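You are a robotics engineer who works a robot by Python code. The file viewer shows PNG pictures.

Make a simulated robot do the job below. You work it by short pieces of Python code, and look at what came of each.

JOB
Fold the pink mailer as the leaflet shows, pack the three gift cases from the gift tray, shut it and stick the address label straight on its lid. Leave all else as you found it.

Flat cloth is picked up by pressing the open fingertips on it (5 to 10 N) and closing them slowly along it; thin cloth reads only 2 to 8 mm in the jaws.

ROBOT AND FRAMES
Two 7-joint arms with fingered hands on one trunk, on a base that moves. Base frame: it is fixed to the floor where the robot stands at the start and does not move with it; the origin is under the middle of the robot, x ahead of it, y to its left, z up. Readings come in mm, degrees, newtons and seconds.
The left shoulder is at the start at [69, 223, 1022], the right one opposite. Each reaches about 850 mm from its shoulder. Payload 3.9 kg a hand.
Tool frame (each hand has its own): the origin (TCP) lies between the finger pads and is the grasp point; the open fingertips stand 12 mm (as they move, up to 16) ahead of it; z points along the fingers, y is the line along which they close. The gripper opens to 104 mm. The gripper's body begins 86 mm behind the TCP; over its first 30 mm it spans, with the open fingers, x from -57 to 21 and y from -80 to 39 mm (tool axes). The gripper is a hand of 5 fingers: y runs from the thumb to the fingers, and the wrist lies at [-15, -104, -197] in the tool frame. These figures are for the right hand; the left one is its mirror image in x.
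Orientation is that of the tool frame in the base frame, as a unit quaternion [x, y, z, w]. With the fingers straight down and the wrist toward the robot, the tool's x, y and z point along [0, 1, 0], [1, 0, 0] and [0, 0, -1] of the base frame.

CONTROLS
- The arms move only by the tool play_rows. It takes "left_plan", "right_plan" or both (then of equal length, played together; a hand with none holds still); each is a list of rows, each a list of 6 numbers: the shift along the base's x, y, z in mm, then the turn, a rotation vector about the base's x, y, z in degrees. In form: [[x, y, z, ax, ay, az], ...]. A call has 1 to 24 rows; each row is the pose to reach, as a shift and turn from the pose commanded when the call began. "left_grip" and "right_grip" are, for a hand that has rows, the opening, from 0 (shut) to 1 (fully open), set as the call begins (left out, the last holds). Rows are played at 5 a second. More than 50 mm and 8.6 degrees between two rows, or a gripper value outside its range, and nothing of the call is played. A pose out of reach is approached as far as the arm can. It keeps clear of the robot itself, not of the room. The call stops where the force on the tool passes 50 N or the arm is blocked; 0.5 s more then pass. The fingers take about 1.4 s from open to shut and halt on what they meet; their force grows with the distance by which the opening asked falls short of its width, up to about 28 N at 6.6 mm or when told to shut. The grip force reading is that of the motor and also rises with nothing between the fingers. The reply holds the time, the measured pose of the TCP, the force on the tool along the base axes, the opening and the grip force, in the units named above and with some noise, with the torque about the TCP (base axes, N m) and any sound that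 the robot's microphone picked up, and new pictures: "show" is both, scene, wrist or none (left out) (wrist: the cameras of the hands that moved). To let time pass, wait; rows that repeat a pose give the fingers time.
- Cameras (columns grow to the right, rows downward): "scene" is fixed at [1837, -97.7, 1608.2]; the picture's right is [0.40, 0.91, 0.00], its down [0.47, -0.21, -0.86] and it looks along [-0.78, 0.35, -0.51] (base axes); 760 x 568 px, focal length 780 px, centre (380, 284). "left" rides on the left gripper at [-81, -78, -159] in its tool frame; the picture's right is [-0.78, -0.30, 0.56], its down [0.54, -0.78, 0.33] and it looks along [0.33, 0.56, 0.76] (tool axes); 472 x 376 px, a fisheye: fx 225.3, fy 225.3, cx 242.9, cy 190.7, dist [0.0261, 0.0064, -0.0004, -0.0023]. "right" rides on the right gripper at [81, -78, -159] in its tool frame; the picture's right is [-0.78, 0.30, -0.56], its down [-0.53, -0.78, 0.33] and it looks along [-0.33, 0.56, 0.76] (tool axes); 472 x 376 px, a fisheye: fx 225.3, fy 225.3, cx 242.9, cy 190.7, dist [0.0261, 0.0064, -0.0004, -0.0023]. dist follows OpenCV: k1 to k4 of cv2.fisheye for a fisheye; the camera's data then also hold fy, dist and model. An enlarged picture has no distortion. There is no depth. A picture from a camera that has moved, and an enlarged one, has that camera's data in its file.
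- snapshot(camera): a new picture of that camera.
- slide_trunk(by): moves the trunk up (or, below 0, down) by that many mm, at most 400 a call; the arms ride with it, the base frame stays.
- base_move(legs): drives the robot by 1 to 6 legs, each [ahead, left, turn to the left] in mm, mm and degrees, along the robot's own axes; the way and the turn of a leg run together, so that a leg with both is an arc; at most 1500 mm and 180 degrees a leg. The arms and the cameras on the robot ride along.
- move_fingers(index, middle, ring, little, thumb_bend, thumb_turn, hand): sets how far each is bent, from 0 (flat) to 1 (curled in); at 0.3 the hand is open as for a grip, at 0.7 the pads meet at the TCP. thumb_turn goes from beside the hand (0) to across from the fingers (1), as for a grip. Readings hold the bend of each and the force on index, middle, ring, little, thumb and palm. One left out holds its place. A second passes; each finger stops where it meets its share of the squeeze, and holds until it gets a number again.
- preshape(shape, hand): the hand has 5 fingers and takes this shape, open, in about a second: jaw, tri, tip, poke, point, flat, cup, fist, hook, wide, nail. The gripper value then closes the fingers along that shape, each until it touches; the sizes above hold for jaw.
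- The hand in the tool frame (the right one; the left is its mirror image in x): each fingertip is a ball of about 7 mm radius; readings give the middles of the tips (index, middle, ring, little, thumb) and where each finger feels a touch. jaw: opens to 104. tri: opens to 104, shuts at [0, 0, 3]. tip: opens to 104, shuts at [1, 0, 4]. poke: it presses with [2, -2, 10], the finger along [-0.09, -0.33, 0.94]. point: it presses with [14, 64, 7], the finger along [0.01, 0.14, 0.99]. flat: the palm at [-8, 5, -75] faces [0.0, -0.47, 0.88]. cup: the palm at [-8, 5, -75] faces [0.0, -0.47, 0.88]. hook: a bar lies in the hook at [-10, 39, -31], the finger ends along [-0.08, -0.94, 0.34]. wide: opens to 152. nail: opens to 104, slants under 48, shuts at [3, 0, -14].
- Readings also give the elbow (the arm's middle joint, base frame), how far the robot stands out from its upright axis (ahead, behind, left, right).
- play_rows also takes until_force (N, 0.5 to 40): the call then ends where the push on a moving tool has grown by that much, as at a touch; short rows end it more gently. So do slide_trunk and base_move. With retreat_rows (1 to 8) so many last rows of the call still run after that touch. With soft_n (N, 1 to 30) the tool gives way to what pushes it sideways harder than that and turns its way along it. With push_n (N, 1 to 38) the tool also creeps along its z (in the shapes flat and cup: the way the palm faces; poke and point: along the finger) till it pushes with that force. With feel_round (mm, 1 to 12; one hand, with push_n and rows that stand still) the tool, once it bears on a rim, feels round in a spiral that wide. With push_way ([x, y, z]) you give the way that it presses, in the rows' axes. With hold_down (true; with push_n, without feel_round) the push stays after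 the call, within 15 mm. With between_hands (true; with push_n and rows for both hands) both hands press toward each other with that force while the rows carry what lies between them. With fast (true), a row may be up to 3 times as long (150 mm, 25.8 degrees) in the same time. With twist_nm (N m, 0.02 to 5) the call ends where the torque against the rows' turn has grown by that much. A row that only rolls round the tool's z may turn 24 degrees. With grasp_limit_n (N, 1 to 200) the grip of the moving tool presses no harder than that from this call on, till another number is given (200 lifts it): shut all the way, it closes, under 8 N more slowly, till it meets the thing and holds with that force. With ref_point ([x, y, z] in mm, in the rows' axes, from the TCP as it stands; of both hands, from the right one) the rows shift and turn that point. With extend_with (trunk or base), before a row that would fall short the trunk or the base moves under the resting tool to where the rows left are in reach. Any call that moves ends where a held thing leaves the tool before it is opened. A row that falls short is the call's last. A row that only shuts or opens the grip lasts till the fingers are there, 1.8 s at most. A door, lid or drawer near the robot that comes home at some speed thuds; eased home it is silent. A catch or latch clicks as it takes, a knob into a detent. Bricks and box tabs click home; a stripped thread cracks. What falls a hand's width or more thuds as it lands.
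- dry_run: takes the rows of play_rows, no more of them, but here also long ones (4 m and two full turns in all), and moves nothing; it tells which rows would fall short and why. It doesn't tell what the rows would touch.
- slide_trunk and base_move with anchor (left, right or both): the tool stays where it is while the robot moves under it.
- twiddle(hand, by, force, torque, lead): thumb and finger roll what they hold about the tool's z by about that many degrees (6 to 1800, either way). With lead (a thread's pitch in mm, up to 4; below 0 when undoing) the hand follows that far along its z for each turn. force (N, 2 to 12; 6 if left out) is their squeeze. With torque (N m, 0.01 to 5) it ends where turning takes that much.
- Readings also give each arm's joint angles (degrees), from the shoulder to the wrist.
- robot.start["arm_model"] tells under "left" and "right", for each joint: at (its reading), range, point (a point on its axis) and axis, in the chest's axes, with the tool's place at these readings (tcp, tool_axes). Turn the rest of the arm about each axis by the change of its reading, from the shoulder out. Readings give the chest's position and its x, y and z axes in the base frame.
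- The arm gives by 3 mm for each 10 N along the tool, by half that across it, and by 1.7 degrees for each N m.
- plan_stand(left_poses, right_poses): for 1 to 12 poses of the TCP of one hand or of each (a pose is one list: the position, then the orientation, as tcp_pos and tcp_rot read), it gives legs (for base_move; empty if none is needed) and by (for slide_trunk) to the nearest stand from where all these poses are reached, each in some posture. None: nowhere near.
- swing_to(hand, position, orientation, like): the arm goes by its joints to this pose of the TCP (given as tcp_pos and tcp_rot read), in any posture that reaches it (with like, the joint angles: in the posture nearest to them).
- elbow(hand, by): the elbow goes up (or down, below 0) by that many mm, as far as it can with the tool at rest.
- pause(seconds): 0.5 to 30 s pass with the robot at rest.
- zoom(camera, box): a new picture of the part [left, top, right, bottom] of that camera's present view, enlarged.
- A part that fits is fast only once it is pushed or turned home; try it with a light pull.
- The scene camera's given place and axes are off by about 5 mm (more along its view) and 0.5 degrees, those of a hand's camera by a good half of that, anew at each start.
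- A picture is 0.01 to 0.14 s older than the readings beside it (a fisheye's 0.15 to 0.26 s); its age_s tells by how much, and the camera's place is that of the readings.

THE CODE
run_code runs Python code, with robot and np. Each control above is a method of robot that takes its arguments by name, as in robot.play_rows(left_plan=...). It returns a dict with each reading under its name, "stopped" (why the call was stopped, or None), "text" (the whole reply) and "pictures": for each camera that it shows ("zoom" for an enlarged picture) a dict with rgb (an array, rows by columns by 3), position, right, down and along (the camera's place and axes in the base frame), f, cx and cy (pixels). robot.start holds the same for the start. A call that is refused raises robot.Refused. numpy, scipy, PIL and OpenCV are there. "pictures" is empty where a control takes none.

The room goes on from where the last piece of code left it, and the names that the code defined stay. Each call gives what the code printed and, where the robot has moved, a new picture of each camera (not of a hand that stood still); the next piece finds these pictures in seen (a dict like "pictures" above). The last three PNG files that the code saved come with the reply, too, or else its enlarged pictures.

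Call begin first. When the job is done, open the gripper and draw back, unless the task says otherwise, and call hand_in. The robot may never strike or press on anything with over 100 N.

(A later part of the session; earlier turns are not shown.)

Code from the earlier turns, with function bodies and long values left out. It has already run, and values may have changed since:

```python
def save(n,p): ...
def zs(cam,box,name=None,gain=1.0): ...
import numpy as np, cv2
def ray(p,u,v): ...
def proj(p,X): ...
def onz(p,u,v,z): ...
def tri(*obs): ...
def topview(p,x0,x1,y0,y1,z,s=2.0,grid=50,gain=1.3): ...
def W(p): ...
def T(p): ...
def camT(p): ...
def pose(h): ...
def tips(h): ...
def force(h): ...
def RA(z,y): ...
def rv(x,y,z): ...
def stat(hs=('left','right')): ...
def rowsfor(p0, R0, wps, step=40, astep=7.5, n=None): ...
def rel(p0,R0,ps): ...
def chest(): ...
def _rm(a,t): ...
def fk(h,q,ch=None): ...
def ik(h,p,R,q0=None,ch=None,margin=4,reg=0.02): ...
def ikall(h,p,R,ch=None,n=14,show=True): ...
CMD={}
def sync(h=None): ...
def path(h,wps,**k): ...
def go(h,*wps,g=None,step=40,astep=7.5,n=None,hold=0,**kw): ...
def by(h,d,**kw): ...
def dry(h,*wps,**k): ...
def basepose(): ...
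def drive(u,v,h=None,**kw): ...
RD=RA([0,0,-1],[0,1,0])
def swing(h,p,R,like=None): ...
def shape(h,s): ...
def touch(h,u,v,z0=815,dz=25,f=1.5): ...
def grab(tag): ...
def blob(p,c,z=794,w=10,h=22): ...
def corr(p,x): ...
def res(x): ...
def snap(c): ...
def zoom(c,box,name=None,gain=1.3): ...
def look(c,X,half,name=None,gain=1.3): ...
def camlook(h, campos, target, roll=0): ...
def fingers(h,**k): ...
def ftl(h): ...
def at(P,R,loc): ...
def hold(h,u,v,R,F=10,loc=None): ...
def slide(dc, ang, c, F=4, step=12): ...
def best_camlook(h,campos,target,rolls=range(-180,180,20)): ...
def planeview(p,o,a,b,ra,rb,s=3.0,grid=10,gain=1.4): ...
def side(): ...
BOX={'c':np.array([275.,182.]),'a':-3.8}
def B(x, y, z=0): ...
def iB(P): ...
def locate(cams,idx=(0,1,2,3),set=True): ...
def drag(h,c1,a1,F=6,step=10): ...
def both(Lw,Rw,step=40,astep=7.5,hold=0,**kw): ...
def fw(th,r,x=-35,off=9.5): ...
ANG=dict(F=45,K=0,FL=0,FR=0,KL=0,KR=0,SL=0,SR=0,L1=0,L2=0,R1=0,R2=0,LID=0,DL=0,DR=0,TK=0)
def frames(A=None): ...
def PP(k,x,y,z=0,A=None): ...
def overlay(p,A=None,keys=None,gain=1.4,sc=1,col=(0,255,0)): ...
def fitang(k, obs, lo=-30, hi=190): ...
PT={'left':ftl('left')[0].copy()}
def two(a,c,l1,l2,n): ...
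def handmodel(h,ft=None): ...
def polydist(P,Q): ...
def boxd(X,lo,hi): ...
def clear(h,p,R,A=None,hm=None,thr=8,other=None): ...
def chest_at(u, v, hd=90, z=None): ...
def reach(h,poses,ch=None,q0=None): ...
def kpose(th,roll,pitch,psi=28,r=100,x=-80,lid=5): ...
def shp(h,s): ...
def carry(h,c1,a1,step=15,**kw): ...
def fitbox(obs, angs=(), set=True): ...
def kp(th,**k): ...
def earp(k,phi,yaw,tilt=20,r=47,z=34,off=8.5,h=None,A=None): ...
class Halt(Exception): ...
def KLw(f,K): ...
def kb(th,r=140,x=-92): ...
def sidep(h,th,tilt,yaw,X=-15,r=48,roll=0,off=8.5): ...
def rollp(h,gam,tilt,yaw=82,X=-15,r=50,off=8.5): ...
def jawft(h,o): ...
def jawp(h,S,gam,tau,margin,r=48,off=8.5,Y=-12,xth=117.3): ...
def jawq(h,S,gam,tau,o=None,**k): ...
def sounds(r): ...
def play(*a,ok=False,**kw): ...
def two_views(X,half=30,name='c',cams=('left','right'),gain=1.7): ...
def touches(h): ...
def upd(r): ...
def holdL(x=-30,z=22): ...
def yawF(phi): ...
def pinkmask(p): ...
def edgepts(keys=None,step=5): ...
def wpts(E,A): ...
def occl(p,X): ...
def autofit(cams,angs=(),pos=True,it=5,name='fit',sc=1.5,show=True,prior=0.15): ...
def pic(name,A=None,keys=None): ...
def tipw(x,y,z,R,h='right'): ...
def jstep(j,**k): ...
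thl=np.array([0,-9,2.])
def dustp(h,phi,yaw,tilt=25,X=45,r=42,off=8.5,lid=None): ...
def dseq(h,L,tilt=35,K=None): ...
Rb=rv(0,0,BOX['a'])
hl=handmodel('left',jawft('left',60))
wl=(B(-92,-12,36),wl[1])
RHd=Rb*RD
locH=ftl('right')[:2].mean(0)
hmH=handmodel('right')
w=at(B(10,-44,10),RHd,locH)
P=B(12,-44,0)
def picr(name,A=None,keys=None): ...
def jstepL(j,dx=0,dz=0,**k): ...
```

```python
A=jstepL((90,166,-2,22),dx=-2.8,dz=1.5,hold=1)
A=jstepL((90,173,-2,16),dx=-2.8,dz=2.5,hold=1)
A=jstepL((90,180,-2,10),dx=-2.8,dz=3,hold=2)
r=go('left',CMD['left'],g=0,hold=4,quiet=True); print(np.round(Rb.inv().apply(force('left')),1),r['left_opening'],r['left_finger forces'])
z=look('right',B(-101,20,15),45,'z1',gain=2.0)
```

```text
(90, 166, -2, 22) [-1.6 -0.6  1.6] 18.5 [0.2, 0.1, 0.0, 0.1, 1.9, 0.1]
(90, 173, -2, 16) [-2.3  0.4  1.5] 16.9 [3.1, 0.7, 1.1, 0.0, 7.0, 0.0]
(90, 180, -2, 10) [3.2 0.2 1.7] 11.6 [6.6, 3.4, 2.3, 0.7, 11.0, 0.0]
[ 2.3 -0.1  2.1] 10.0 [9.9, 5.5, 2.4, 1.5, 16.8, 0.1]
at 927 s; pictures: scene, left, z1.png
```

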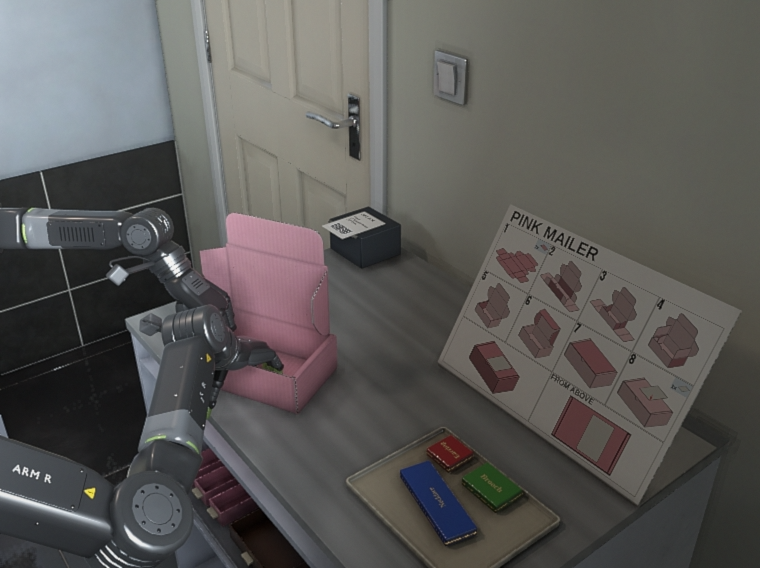

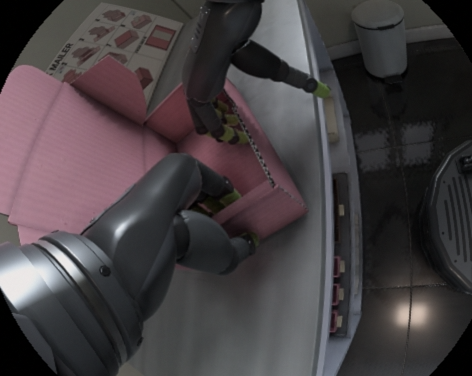

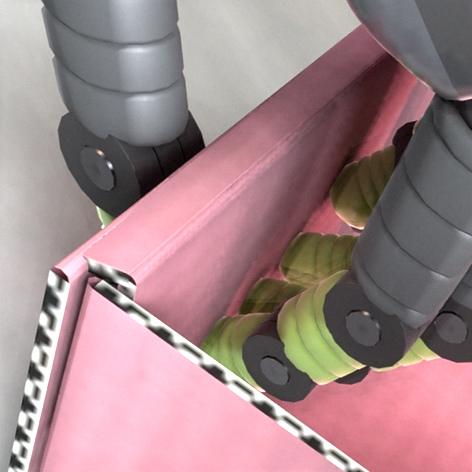

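```python
p,R=CMD['left']; Pth=p+R.apply(thl)
sg=1 if (R*rv(5,0,0)).apply([0,1,0])[2]<R.apply([0,1,0])[2] else -1
for dt,dz in((3,-1),(6,-2),(9,-3),(12,-4),(14,-4.5)):
    r=go('left',at(Pth+[0,0,dz]+Rb.apply([0.7,0,0]),R*rv(sg*dt,0,0),thl),hold=2,quiet=True); print(dt,np.round(Rb.inv().apply(force('left')),1),r['left_opening'],r['left_finger forces'],np.round(tips('left')[[0,4],2],1))
z=look('right',B(-101,20,15),45,'z1',gain=2.0)
for o in(14,20):
    r=go('left',CMD['left'],g=o/104,hold=3,quiet=True); print(o,np.round(force('left'),1),r['left_opening'],r['left_finger forces'])
z=look('right',B(-101,20,15),45,'z2',gain=2.0)
```

```text
3 [ 1.8 -1.7  5.1] 9.8 [10.5, 5.9, 2.1, 0.7, 18.0, 0.0] [816.7 819.5]
6 [ 3.5 -0.1  5.5] 10.3 [11.1, 6.9, 1.5, 1.4, 18.5, 0.0] [816.1 819.5]
9 [ 2.3 -1.   8.7] 10.4 [12.2, 7.1, 1.8, 0.2, 18.5, 0.1] [815.4 819.7]
12 [ 1.4 -2.4 12.6] 8.8 [13.3, 7.0, 1.3, 0.0, 19.2, 0.1] [814.4 821.1]
14 [ 0.9 -1.1 14.1] 8.4 [13.5, 7.2, 1.0, 0.1, 20.6, 0.0] [814.  821.2]
14 [-0.4  0.4  0. ] 12.1 [0.0, 0.0, 0.0, 0.0, 0.0, 0.0]
20 [-0.3  0.8  0.3] 17.6 [0.1, 0.0, 0.0, 0.0, 0.0, 0.0]
at 935 s; pictures: scene, left, z1.png, z2.png
```

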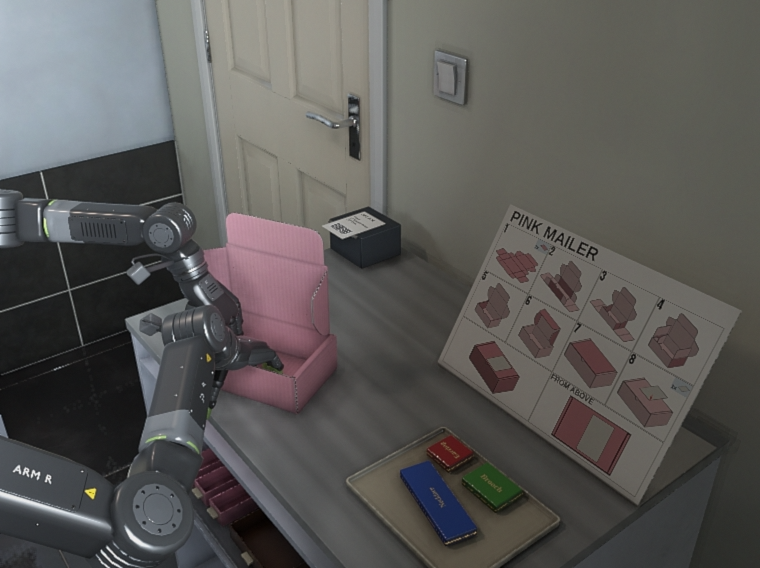

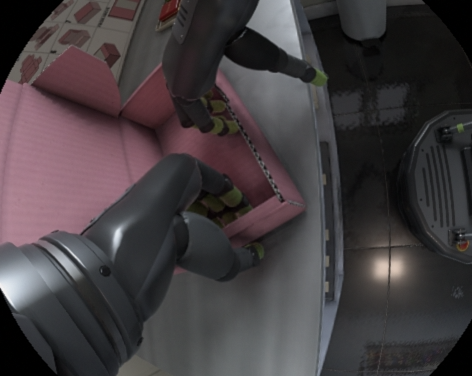

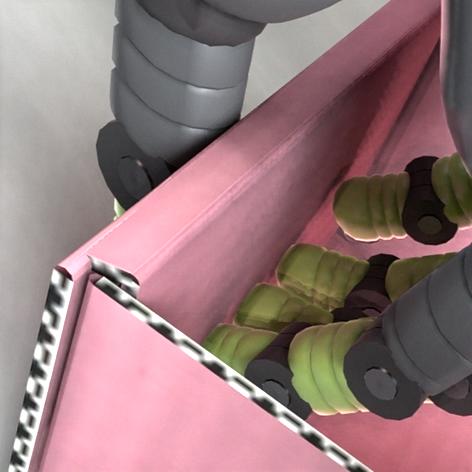

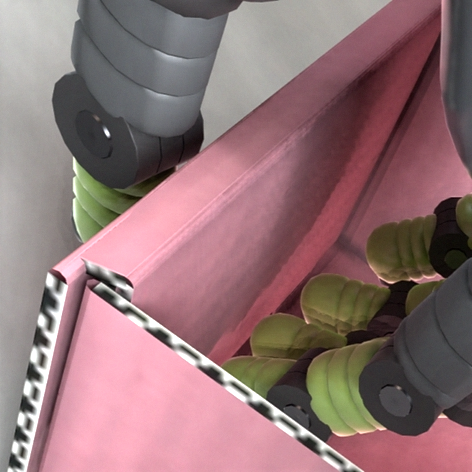

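```python
p,R=CMD['left']
wl0=jawq('left',90,180,-2,10)[0]
go('left',(wl0[0]+Rb.apply([0,-10,28]),wl0[1]),g=34/104,step=10)
z=look('right',B(-101,35,3),22,'z1',gain=2.4)
z=look('right',B(-104,-62,66),16,'z2',gain=1.6)
z=look('left',B(104,-62,66),16,'z3',gain=1.6)
```

```text
L p [228.3  52.8 844. ] z [-0.03, -0.02, -1.0] y [0.89, 0.46, -0.03] F [0.7 0.  0.6] open 31.2 ff [0.0, 0.0, 0.0, 0.0, 0.0, 0.1] q [68, 34, -70, 86, 79, -60, -17]
   left joints allow a turn about the tool's z of: [90.0, -200.0]
at 936 s; pictures: scene, left, z1.png, z2.png, z3.png
```

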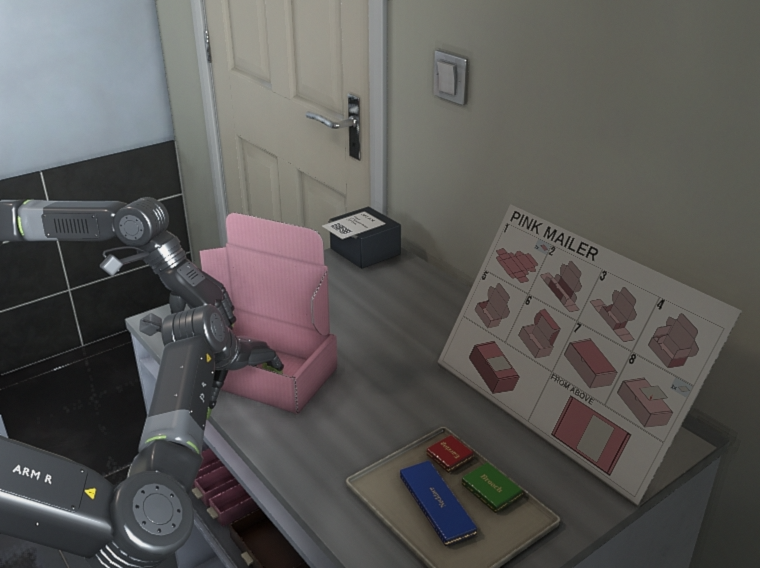

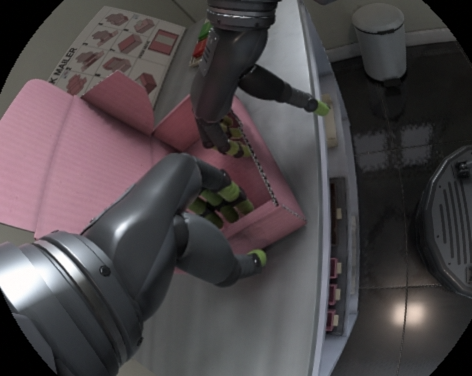

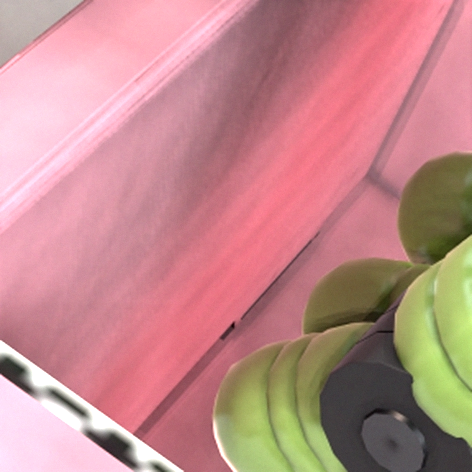

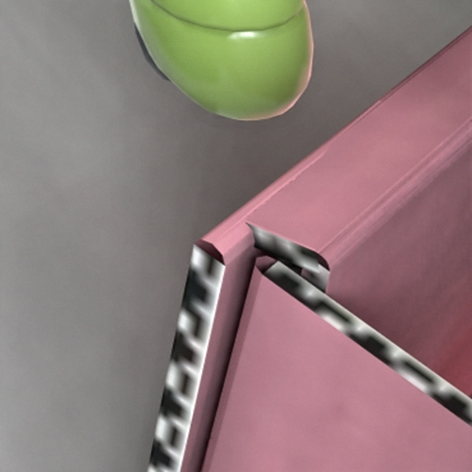

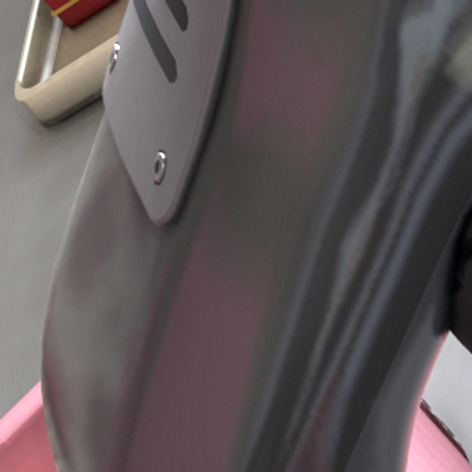

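```python
p,R=CMD['left']
Rp=rv(0,0,BOX['a']-90)*rv(4,0,0)*RD
go('left',(p+[0,0,50],R),at(B(-101,-5,125),Rp,PT['left']),step=20,g=0.5,grasp_limit_n=200)
shape('left','point'); upd(robot.pause(seconds=0.6)); sync('left'); print(ftl('left'))
go('left',at(B(-102,-5,90),Rp,PT['left']),step=15)
z0=look('right',B(-101,35,3),20,'z1',gain=2.2)
z=look('right',B(-102,-5,75),25,'z2',gain=1.5)
z=look('left',B(-102,-5,75),25,'z3',gain=1.5)
```

```text
L p [159.1  55.1 910.7] z [0.06, 0.04, -1.0] y [0.89, 0.46, 0.07] F [ 0.8 -0.2  0. ] open 49.4 ff [0.1, 0.0, 0.0, 0.0, 0.0, 0.1] q [69, 45, -62, 91, 90, -62, -25]
   left joints allow a turn about the tool's z of: [140.0, -190.0]
[[-13.8  63.4   0.2]
 [  9.2  -6.8 -56.6]
 [ 24.4 -10.5 -62.3]
 [ 36.9  -9.8 -66.9]
 [-17.9  30.6 -27.3]]
L p [160.6  53.7 878.2] z [0.07, 0.02, -1.0] y [0.89, 0.45, 0.07] F [-0.  -0.6  0.9] open 0.1 ff [0.1, 0.0, 0.0, 0.1, 0.0, 0.0] q [66, 45, -63, 90, 89, -59, -28]
   left joints allow a turn about the tool's z of: [140.0, -190.0]
at 941 s; pictures: scene, left, z1.png, z2.png, z3.png
```

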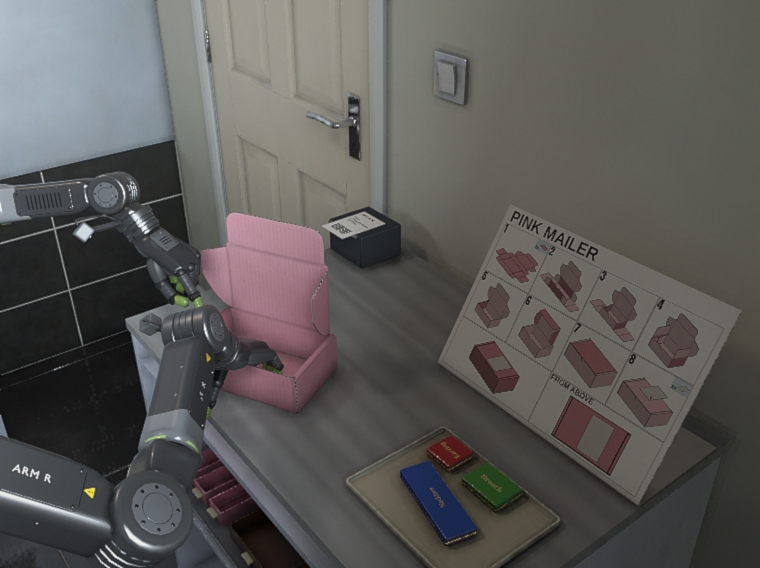

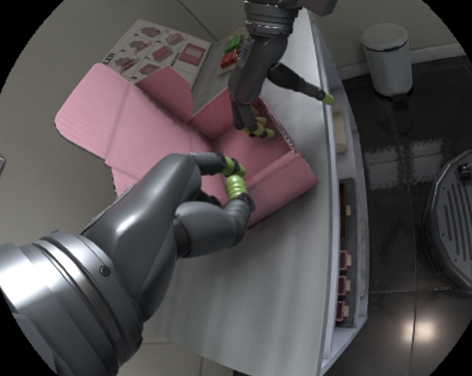

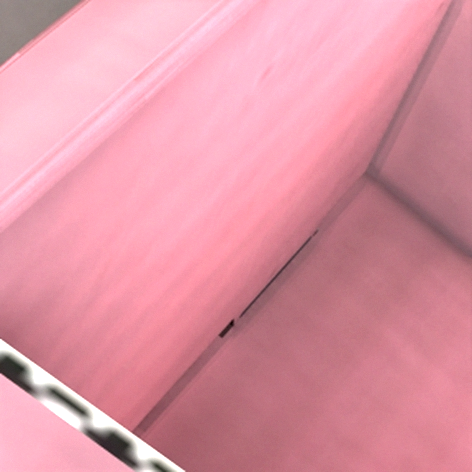

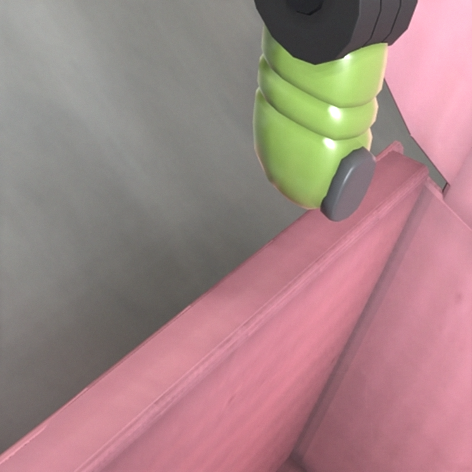

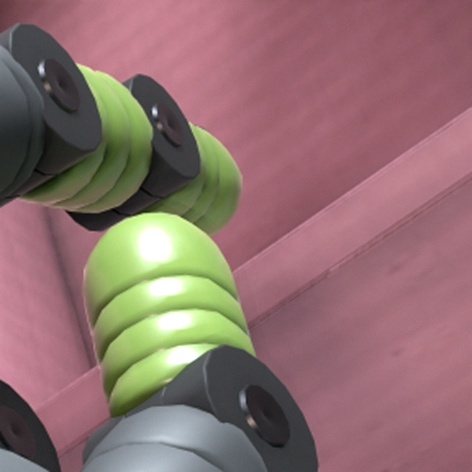

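```python
r=go('left',at(B(-102.5,-5,74),Rp,PT['left']),step=3,until_force=2.5)
print(iB(tips('left')[0]), r.get('left_touch'))
z=look('right',B(-102,-5,75),18,'z2',gain=1.5)
z=look('left',B(-102,-5,75),18,'z3',gain=1.5)
```

```text
STOPPED: stopped in row 6 (left hand): the force on the tool changed by as much as was asked; the commanded pose now lies on the row's line, as far along as the tool got
L p [158.3  53.5 865.1] z [0.07, 0.03, -1.0] y [0.89, 0.45, 0.08] F [-0.4 -0.3  2.1] open 0.1 ff [1.1, 0.0, 0.0, 0.0, 0.1, 0.0] q [64, 45, -63, 89, 89, -58, -30]
   left joints allow a turn about the tool's z of: [140.0, -190.0] | stopped in row 6 (left hand): the force on the tool changed by as much as was asked; the commanded pose now lies on the row's line, as far along as the tool got
[-103.    -5.6   78.3] [[-14.3, 64.8, 5.0], None, None, None, None]
at 943 s; pictures: scene, left, z2.png, z3.png
```

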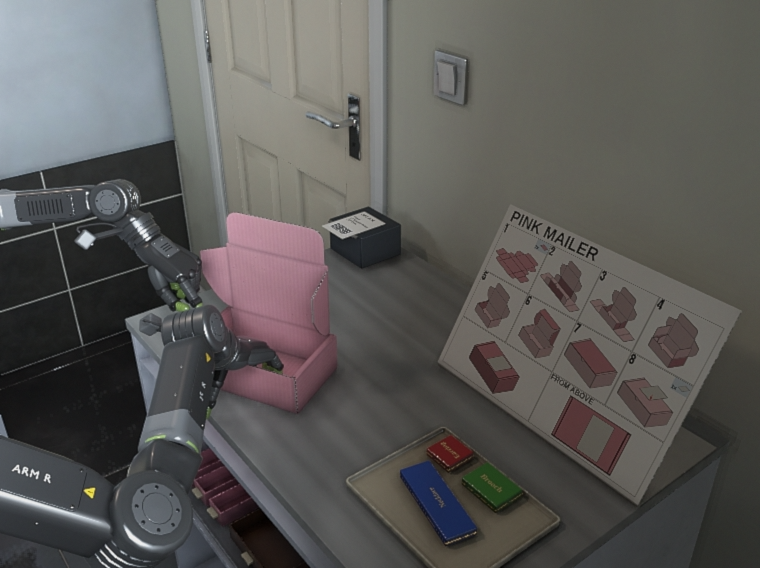

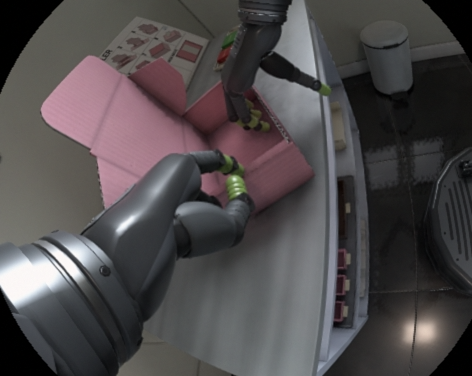

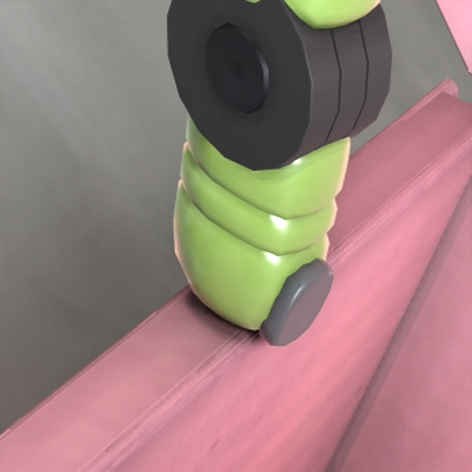

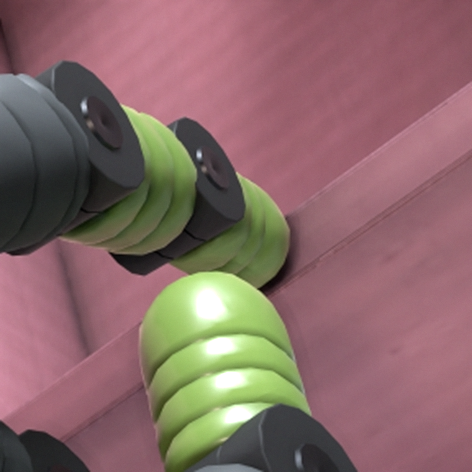

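```python
P0=CMD['left']
ims=[look('right',B(-101,35,3),14)['rgb']]
for F in(12,22,32):
    r=go('left',CMD['left'][0:2] and CMD['left'],hold=4,push_n=F,push_way=[0,0,-1],hold_down=True,quiet=True)
    print(F,np.round(force('left'),1),r['left_finger forces'],iB(tips('left')[0]),np.round(force('right'),1))
    ims.append(look('right',B(-101,35,3),14)['rgb'])
save('z1',np.clip(np.vstack([np.hstack(ims[:2]),np.hstack(ims[2:])])*2.2,0,255).astype(np.uint8))
z=look('right',B(-102,-5,75),18,'z2',gain=1.5)
```

```text
12 [-4.  -1.9 11.6] [11.7, 0.1, 0.0, 0.1, 0.0, 0.0] [-102.4   -4.8   75.9] [ 4.   4.1 20.5]
22 [-6.8 -3.4 20.2] [21.8, 0.1, 0.0, 0.0, 0.0, 0.0] [-102.3   -4.    76.4] [ 4.8  4.4 21.3]
32 [-10.   -7.   30.8] [33.1, 0.0, 0.0, 0.0, 0.1, 0.1] [-100.4   -4.6   75.4] [ 2.   4.5 20.6]
at 948 s; pictures: scene, left, z1.png, z2.png
```

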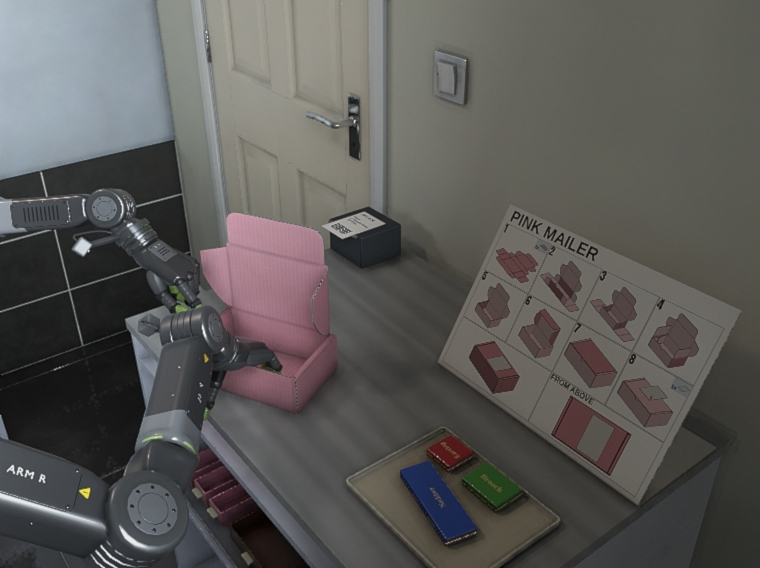

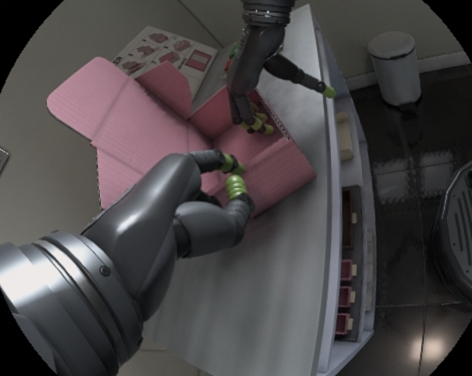

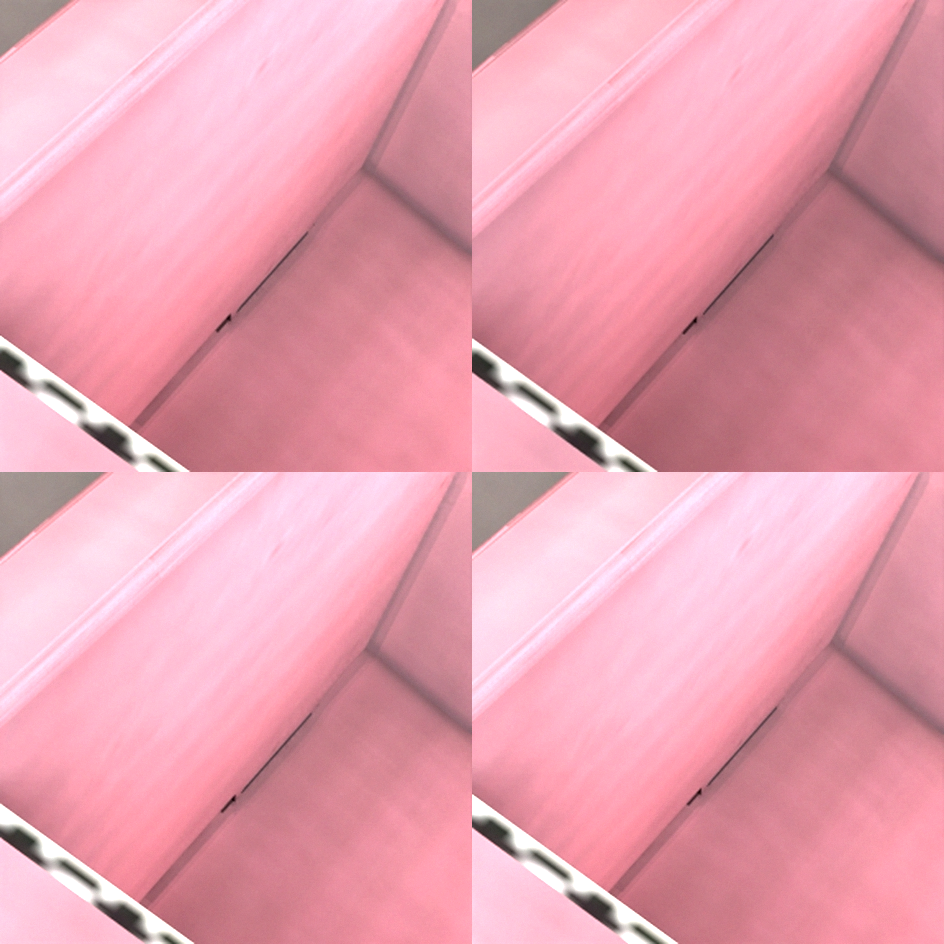

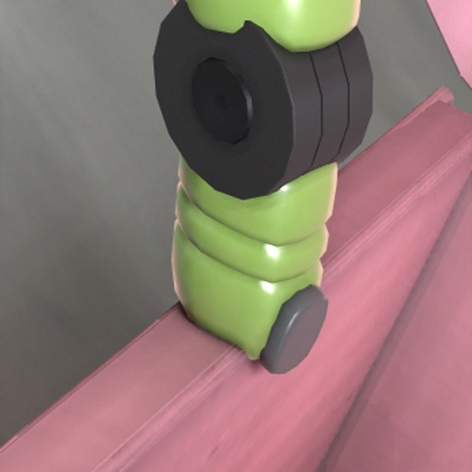

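```python
upd(robot.pause(seconds=5))
print(CMD['left'][0],pose('left')[0])
p,R=CMD['left']
r=go('left',(p+[0,0,12],R),step=3,quiet=True); print(np.round(force('left'),1))
r=go('left',(p+[0,0,45],R),step=8,quiet=True); print(np.round(force('left'),1), iB(tips('left')[0]))
sync('left')
ims2=[ims[3],look('right',B(-101,35,3),14)['rgb']]
save('z1',np.clip(np.hstack(ims2)*2.2,0,255).astype(np.uint8))
z=look('left',B(101,35,3),14,'z2',gain=2.2)
```

```text
[159.   55.2 856.5] [159.3  54.7 856.1]
[-2.5 -1.5 16.1]
[ 0.1 -0.6 -0.3] [-101.5   -6.9   92.6]
at 957 s; pictures: scene, left, z1.png, z2.png
```

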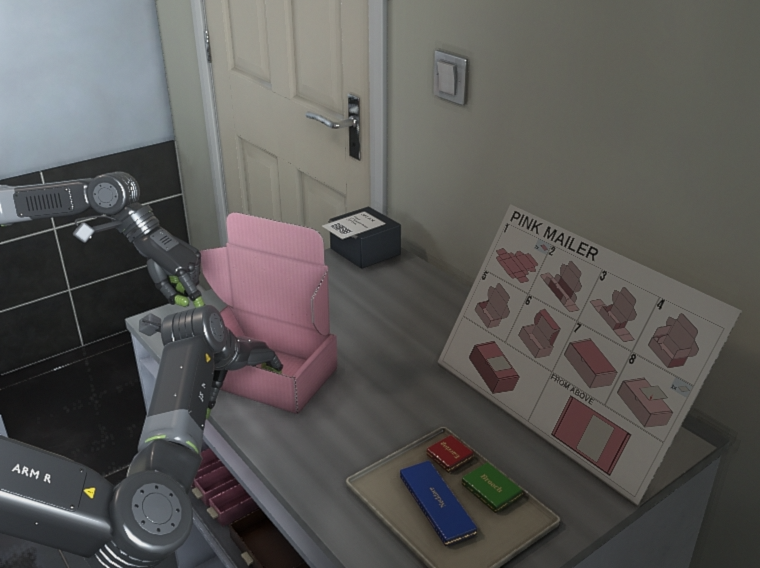

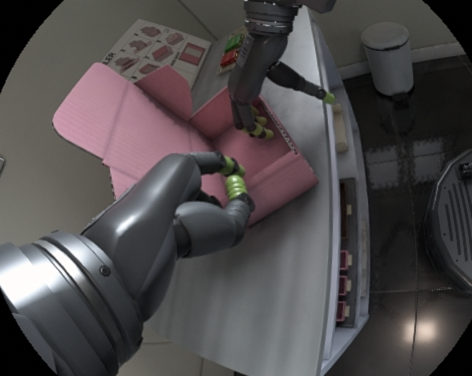

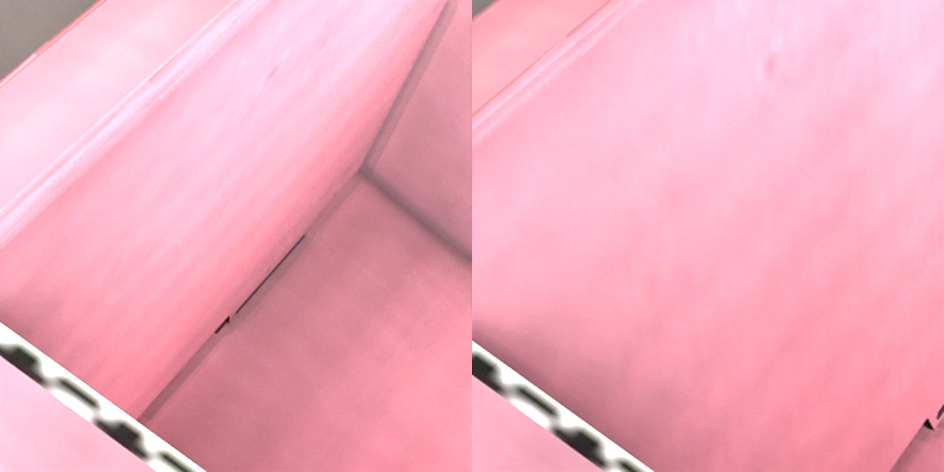

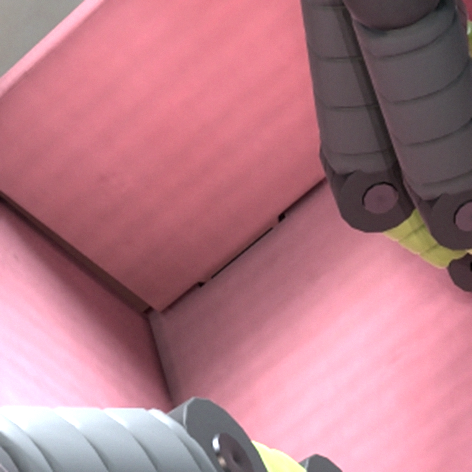

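```python
r=go('left',at(B(-102.5,-5,84),Rp,PT['left']),step=5,quiet=True)
r=go('left',at(B(-102.5,-5,74),Rp,PT['left']),step=3,until_force=2.5,quiet=True); print(iB(tips('left')[0]))
ims=[look('right',B(-98,10,35),52)['rgb']]; ims2=[look('right',B(-104,-62,68),12)['rgb']]
for F in(10,18,30):
    r=go('left',CMD['left'],hold=4,push_n=F,push_way=[0,0,-1],hold_down=True,quiet=True)
    print(F,np.round(force('left'),1),r['left_finger forces'],iB(tips('left')[0]),np.round(force('right'),1))
    ims.append(look('right',B(-98,10,35),52)['rgb']); ims2.append(look('right',B(-104,-62,68),12)['rgb'])
save('z1',np.clip(np.vstack([np.hstack(ims[:2]),np.hstack(ims[2:])])*2.0,0,255).astype(np.uint8))
save('z2',np.clip(np.vstack([np.hstack(ims2[:2]),np.hstack(ims2[2:])])*1.6,0,255).astype(np.uint8))
```

```text
STOPPED: stopped in row 4 (left hand): the force on the tool changed by as much as was asked; the commanded pose now lies on the row's line, as far along as the tool got
L p [154.   55.5 865.5] z [0.06, 0.04, -1.0] y [0.89, 0.46, 0.07] F [-0.3  0.3  0.9] open 0.0 ff [1.3, 0.0, 0.0, 0.0, 0.0, 0.1] q [63, 45, -62, 89, 87, -58, -29]
   left joints allow a turn about the tool's z of: [140.0, -190.0] | stopped in row 4 (left hand): the force on the tool changed by as much as was asked; the commanded pose now lies on the row's line, as far along as the tool got
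[-107.2   -1.6   78.6]
10 [ 0.6 -0.7  6.8] [7.0, 0.0, 0.0, 0.0, 0.0, 0.0] [-104.4   -1.6   77.5] [ 2.2  2.9 23.1]
18 [-1.2 -1.1 15.6] [16.2, 0.0, 0.1, 0.1, 0.0, 0.1] [-104.1   -1.7   75.3] [ 2.2  3.3 20.8]
30 [-4.5 -3.7 27.9] [28.4, 0.0, 0.0, 0.0, 0.1, 0.1] [-103.8   -1.4   75.2] [ 2.2  3.2 21.5]
at 964 s; pictures: scene, left, z1.png, z2.png
```

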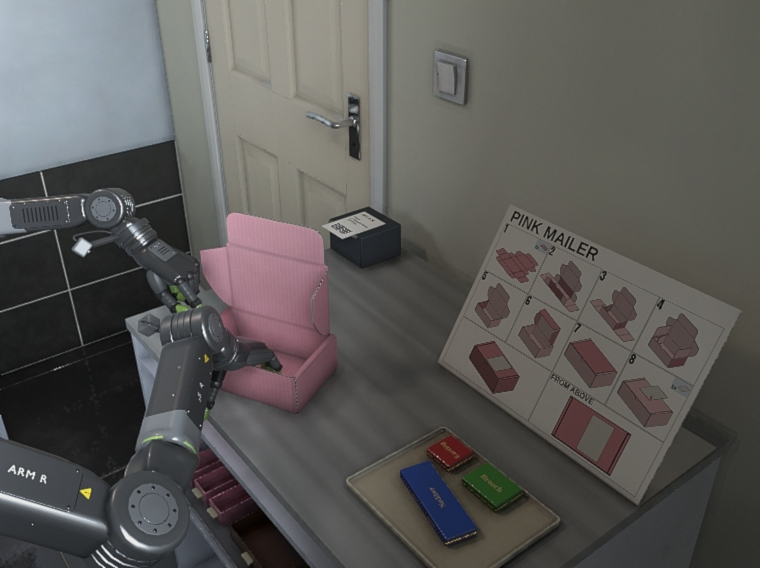

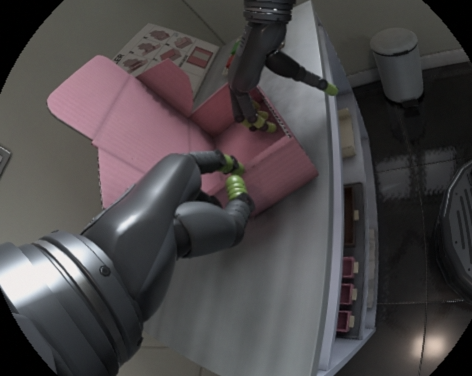

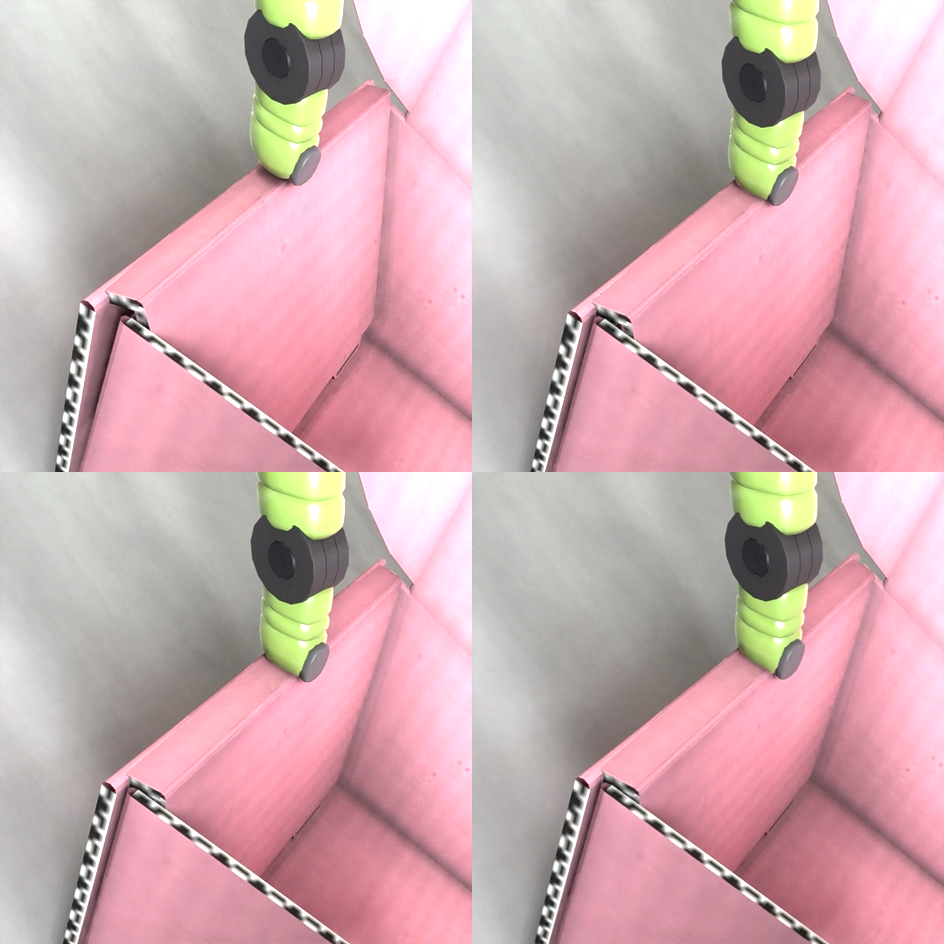

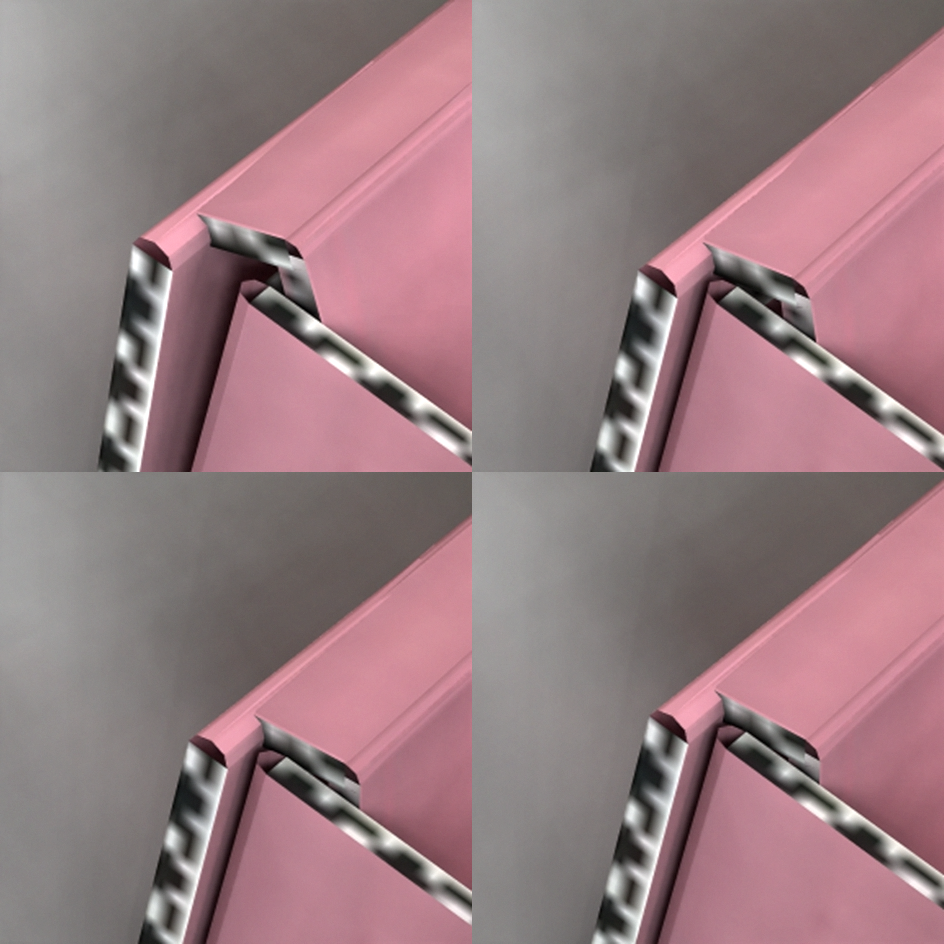

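```python
r=go('left',CMD['left'],hold=4,push_n=19,push_way=[0,0,-1],hold_down=True,quiet=True); print(np.round(force('left'),1))
ANG.update(L1=85,L2=86)
Rs=Rb*rv(0,12,0)*RD
print(Rs.apply([0,0,1]), Rb.inv().apply(Rs.apply([0,0,1])))
il=np.array([5.,27,4.4]); oth=(handmodel('left'),*pose('left'))
for x in(-70,-84,-93):
    w=at(B(x,-36,19),Rs,il); print(x,clear('right',*w,hm=hmH,other=oth,A={'L1':88,'L2':88 if x<-90 else 83}))
dry('right',at(B(-40,-40,25),Rs,il),w);
```

```text
[-0.6 -1.6 20.8]
[-0.2 -0.1 -1. ] [-0.2 -0.  -1. ]
-70 {'B:ringD': 6, 'B:midD': 7}
-84 {'B:ringD': 6, 'B:midD': 7, 'L2:idx': 4, 'L2:idxD': 1, 'hands:idx/idxD': 20}
-93 {'B:ringD': 6, 'B:midD': 7, 'FL:idx': 6, 'FL:idxD': 4, 'SL:idx': 8, 'SL:idxD': 6, 'L2:idx': -1, 'L2:idxD': -4, 'hands:idx/idxD': 13}
every row is in reach
at 965 s; pictures: scene, left
```

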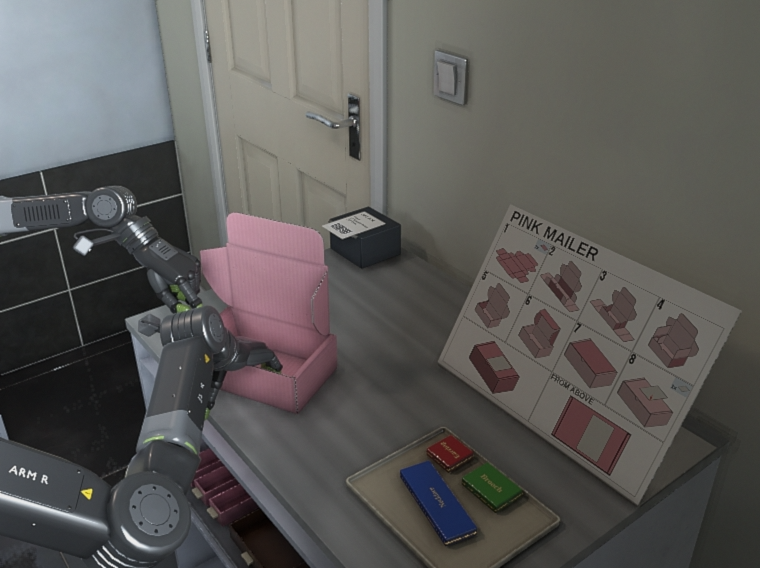

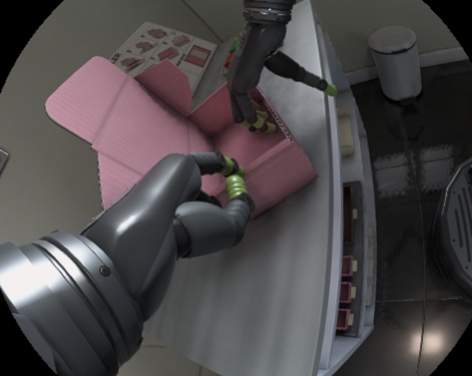

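```python
p,R=CMD['right']
go('right',(np.r_[pose('right')[0][:2],828],R),step=10,quiet=True); sync('right'); print(iB(tips('right')[0]),force('right'),force('left'))
go('right',at(B(-40,-38,24),Rs,il),at(B(-72,-36,19),Rs,il),step=15,quiet=True); print(iB(tips('right')[0]),force('right'),force('left'))
ims=[look('right',B(-101,35,3),16)['rgb']]
for x in np.arange(-78,-97,-2.0):
    r=go('right',at(B(x,-36,19),Rs,il),step=1,quiet=True)
    f=Rb.inv().apply(force('right')); print(x,iB(tips('right')[0]),np.round(f,1),r['right_finger forces'][0],np.round(Rb.inv().apply(force('left')),1))
    if 'click' in r['text'] or f[0]>11: break
ims.append(look('right',B(-101,35,3),16)['rgb'])
save('z1',np.clip(np.hstack(ims)*2.0,0,255).astype(np.uint8))
z=look('right',B(-98,10,35),52,'z2',gain=1.8)
```

```text
[  8.6 -46.1  14.8] [-0.4  0.5  0.1] [-0.4 -1.8 19.6]
[-75.5 -36.9  21. ] [-0.4 -0.6  0.7] [-0.5 -2.4 20. ]
-78.0 [-80.6 -36.7  21.9] [ 0.4 -0.1  0.6] 0.0 [-1.1 -1.9 20.9]
-80.0 [-79.9 -36.3  21. ] [ 1.5  1.3 -0.9] 1.6 [-1.7 -1.2 19.8]
-82.0 [-80.5 -36.3  21.5] [ 4.8 -1.  -0.4] 3.9 [-3.4 -0.4 20.1]
-84.0 [-82.6 -37.8  18.7] [ 6.4 -0.7 -0.6] 6.3 [-2.6 -0.9 19.1]
-86.0 [-82.  -37.3  20.4] [7.9 0.3 2.4] 8.1 [-4.3 -2.1 20.3]
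-88.0 [-86.3 -39.3  21.7] [8.1 2.3 2.6] 7.5 [-4.1 -1.4 19.8]
-90.0 [-88.  -39.7  22.1] [7.2 1.8 2.3] 7.5 [-5.2 -1.1 20.8]
-92.0 [-91.4 -35.2  21. ] [9.2 0.1 2.6] 9.7 [-5.7  0.5 19.7]
-94.0 [-91.2 -37.8  20. ] [10.  -2.1 -1. ] 9.9 [-6.9  0.1 19.4]
-96.0 [-91.1 -36.1  20.3] [10.4 -1.3  0.5] 10.7 [-9.6  0.1 19.6]
at 980 s; pictures: scene, right, left, z1.png, z2.png
```

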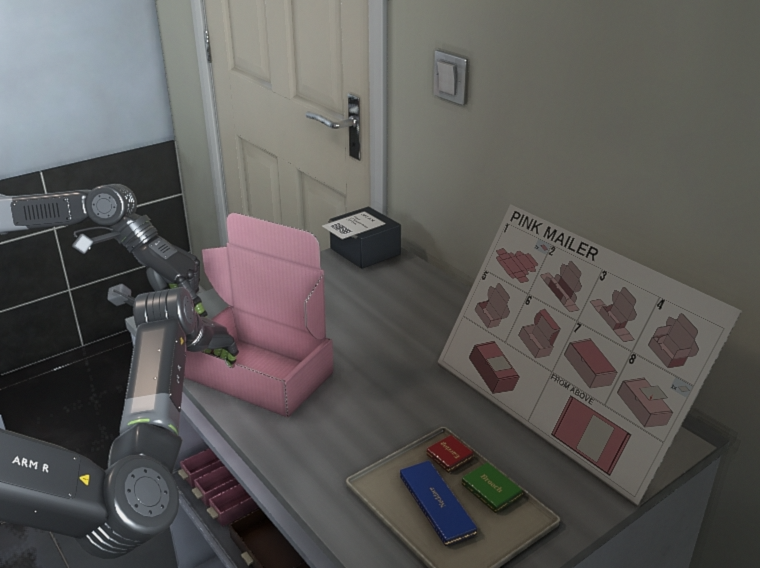

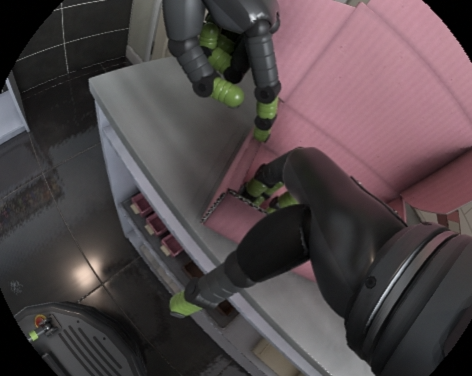

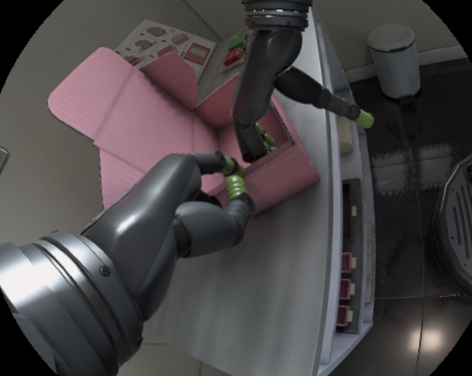

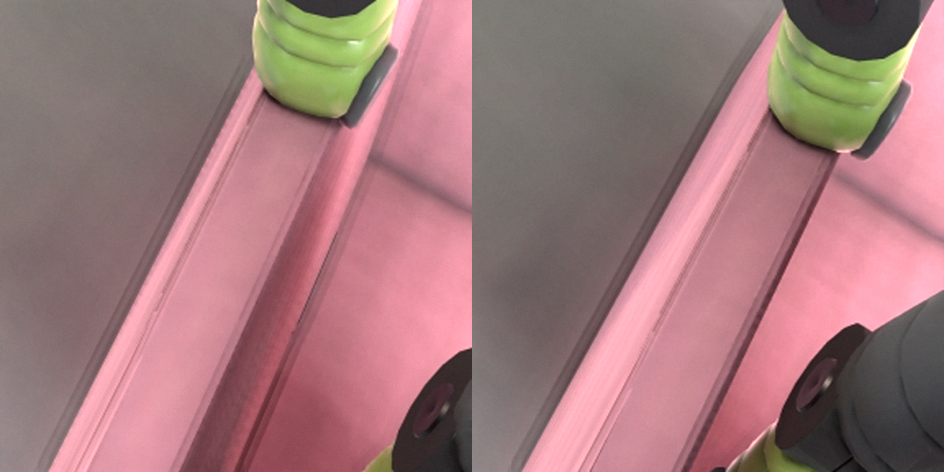

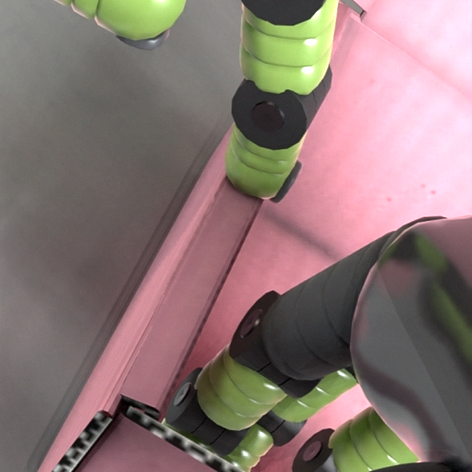

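```python
go('right',at(B(-70,-38,22),Rs,il),at(B(-20,-42,30),Rb*RD,il),at(B(30,-44,40),Rb*RD,il),step=12,quiet=True)
print(force('right'),force('left'))
autofit([snap('left'),snap('right'),snap('scene')],angs=('LID',),it=4,sc=1.3)
z=look('right',B(-101,35,3),18,'z1',gain=2.2)
z=look('scene',B(-101,35,3),22,'z2',gain=1.7)
```

```text
[-0.8 -0.  -0.3] [-0.2  0.3 19.2]
box [319.4 119. ] 22.9 {'LID': -0.6} n [299, 164, 258] med 1.04
at 983 s; pictures: scene, right, fit.png, z1.png, z2.png
```

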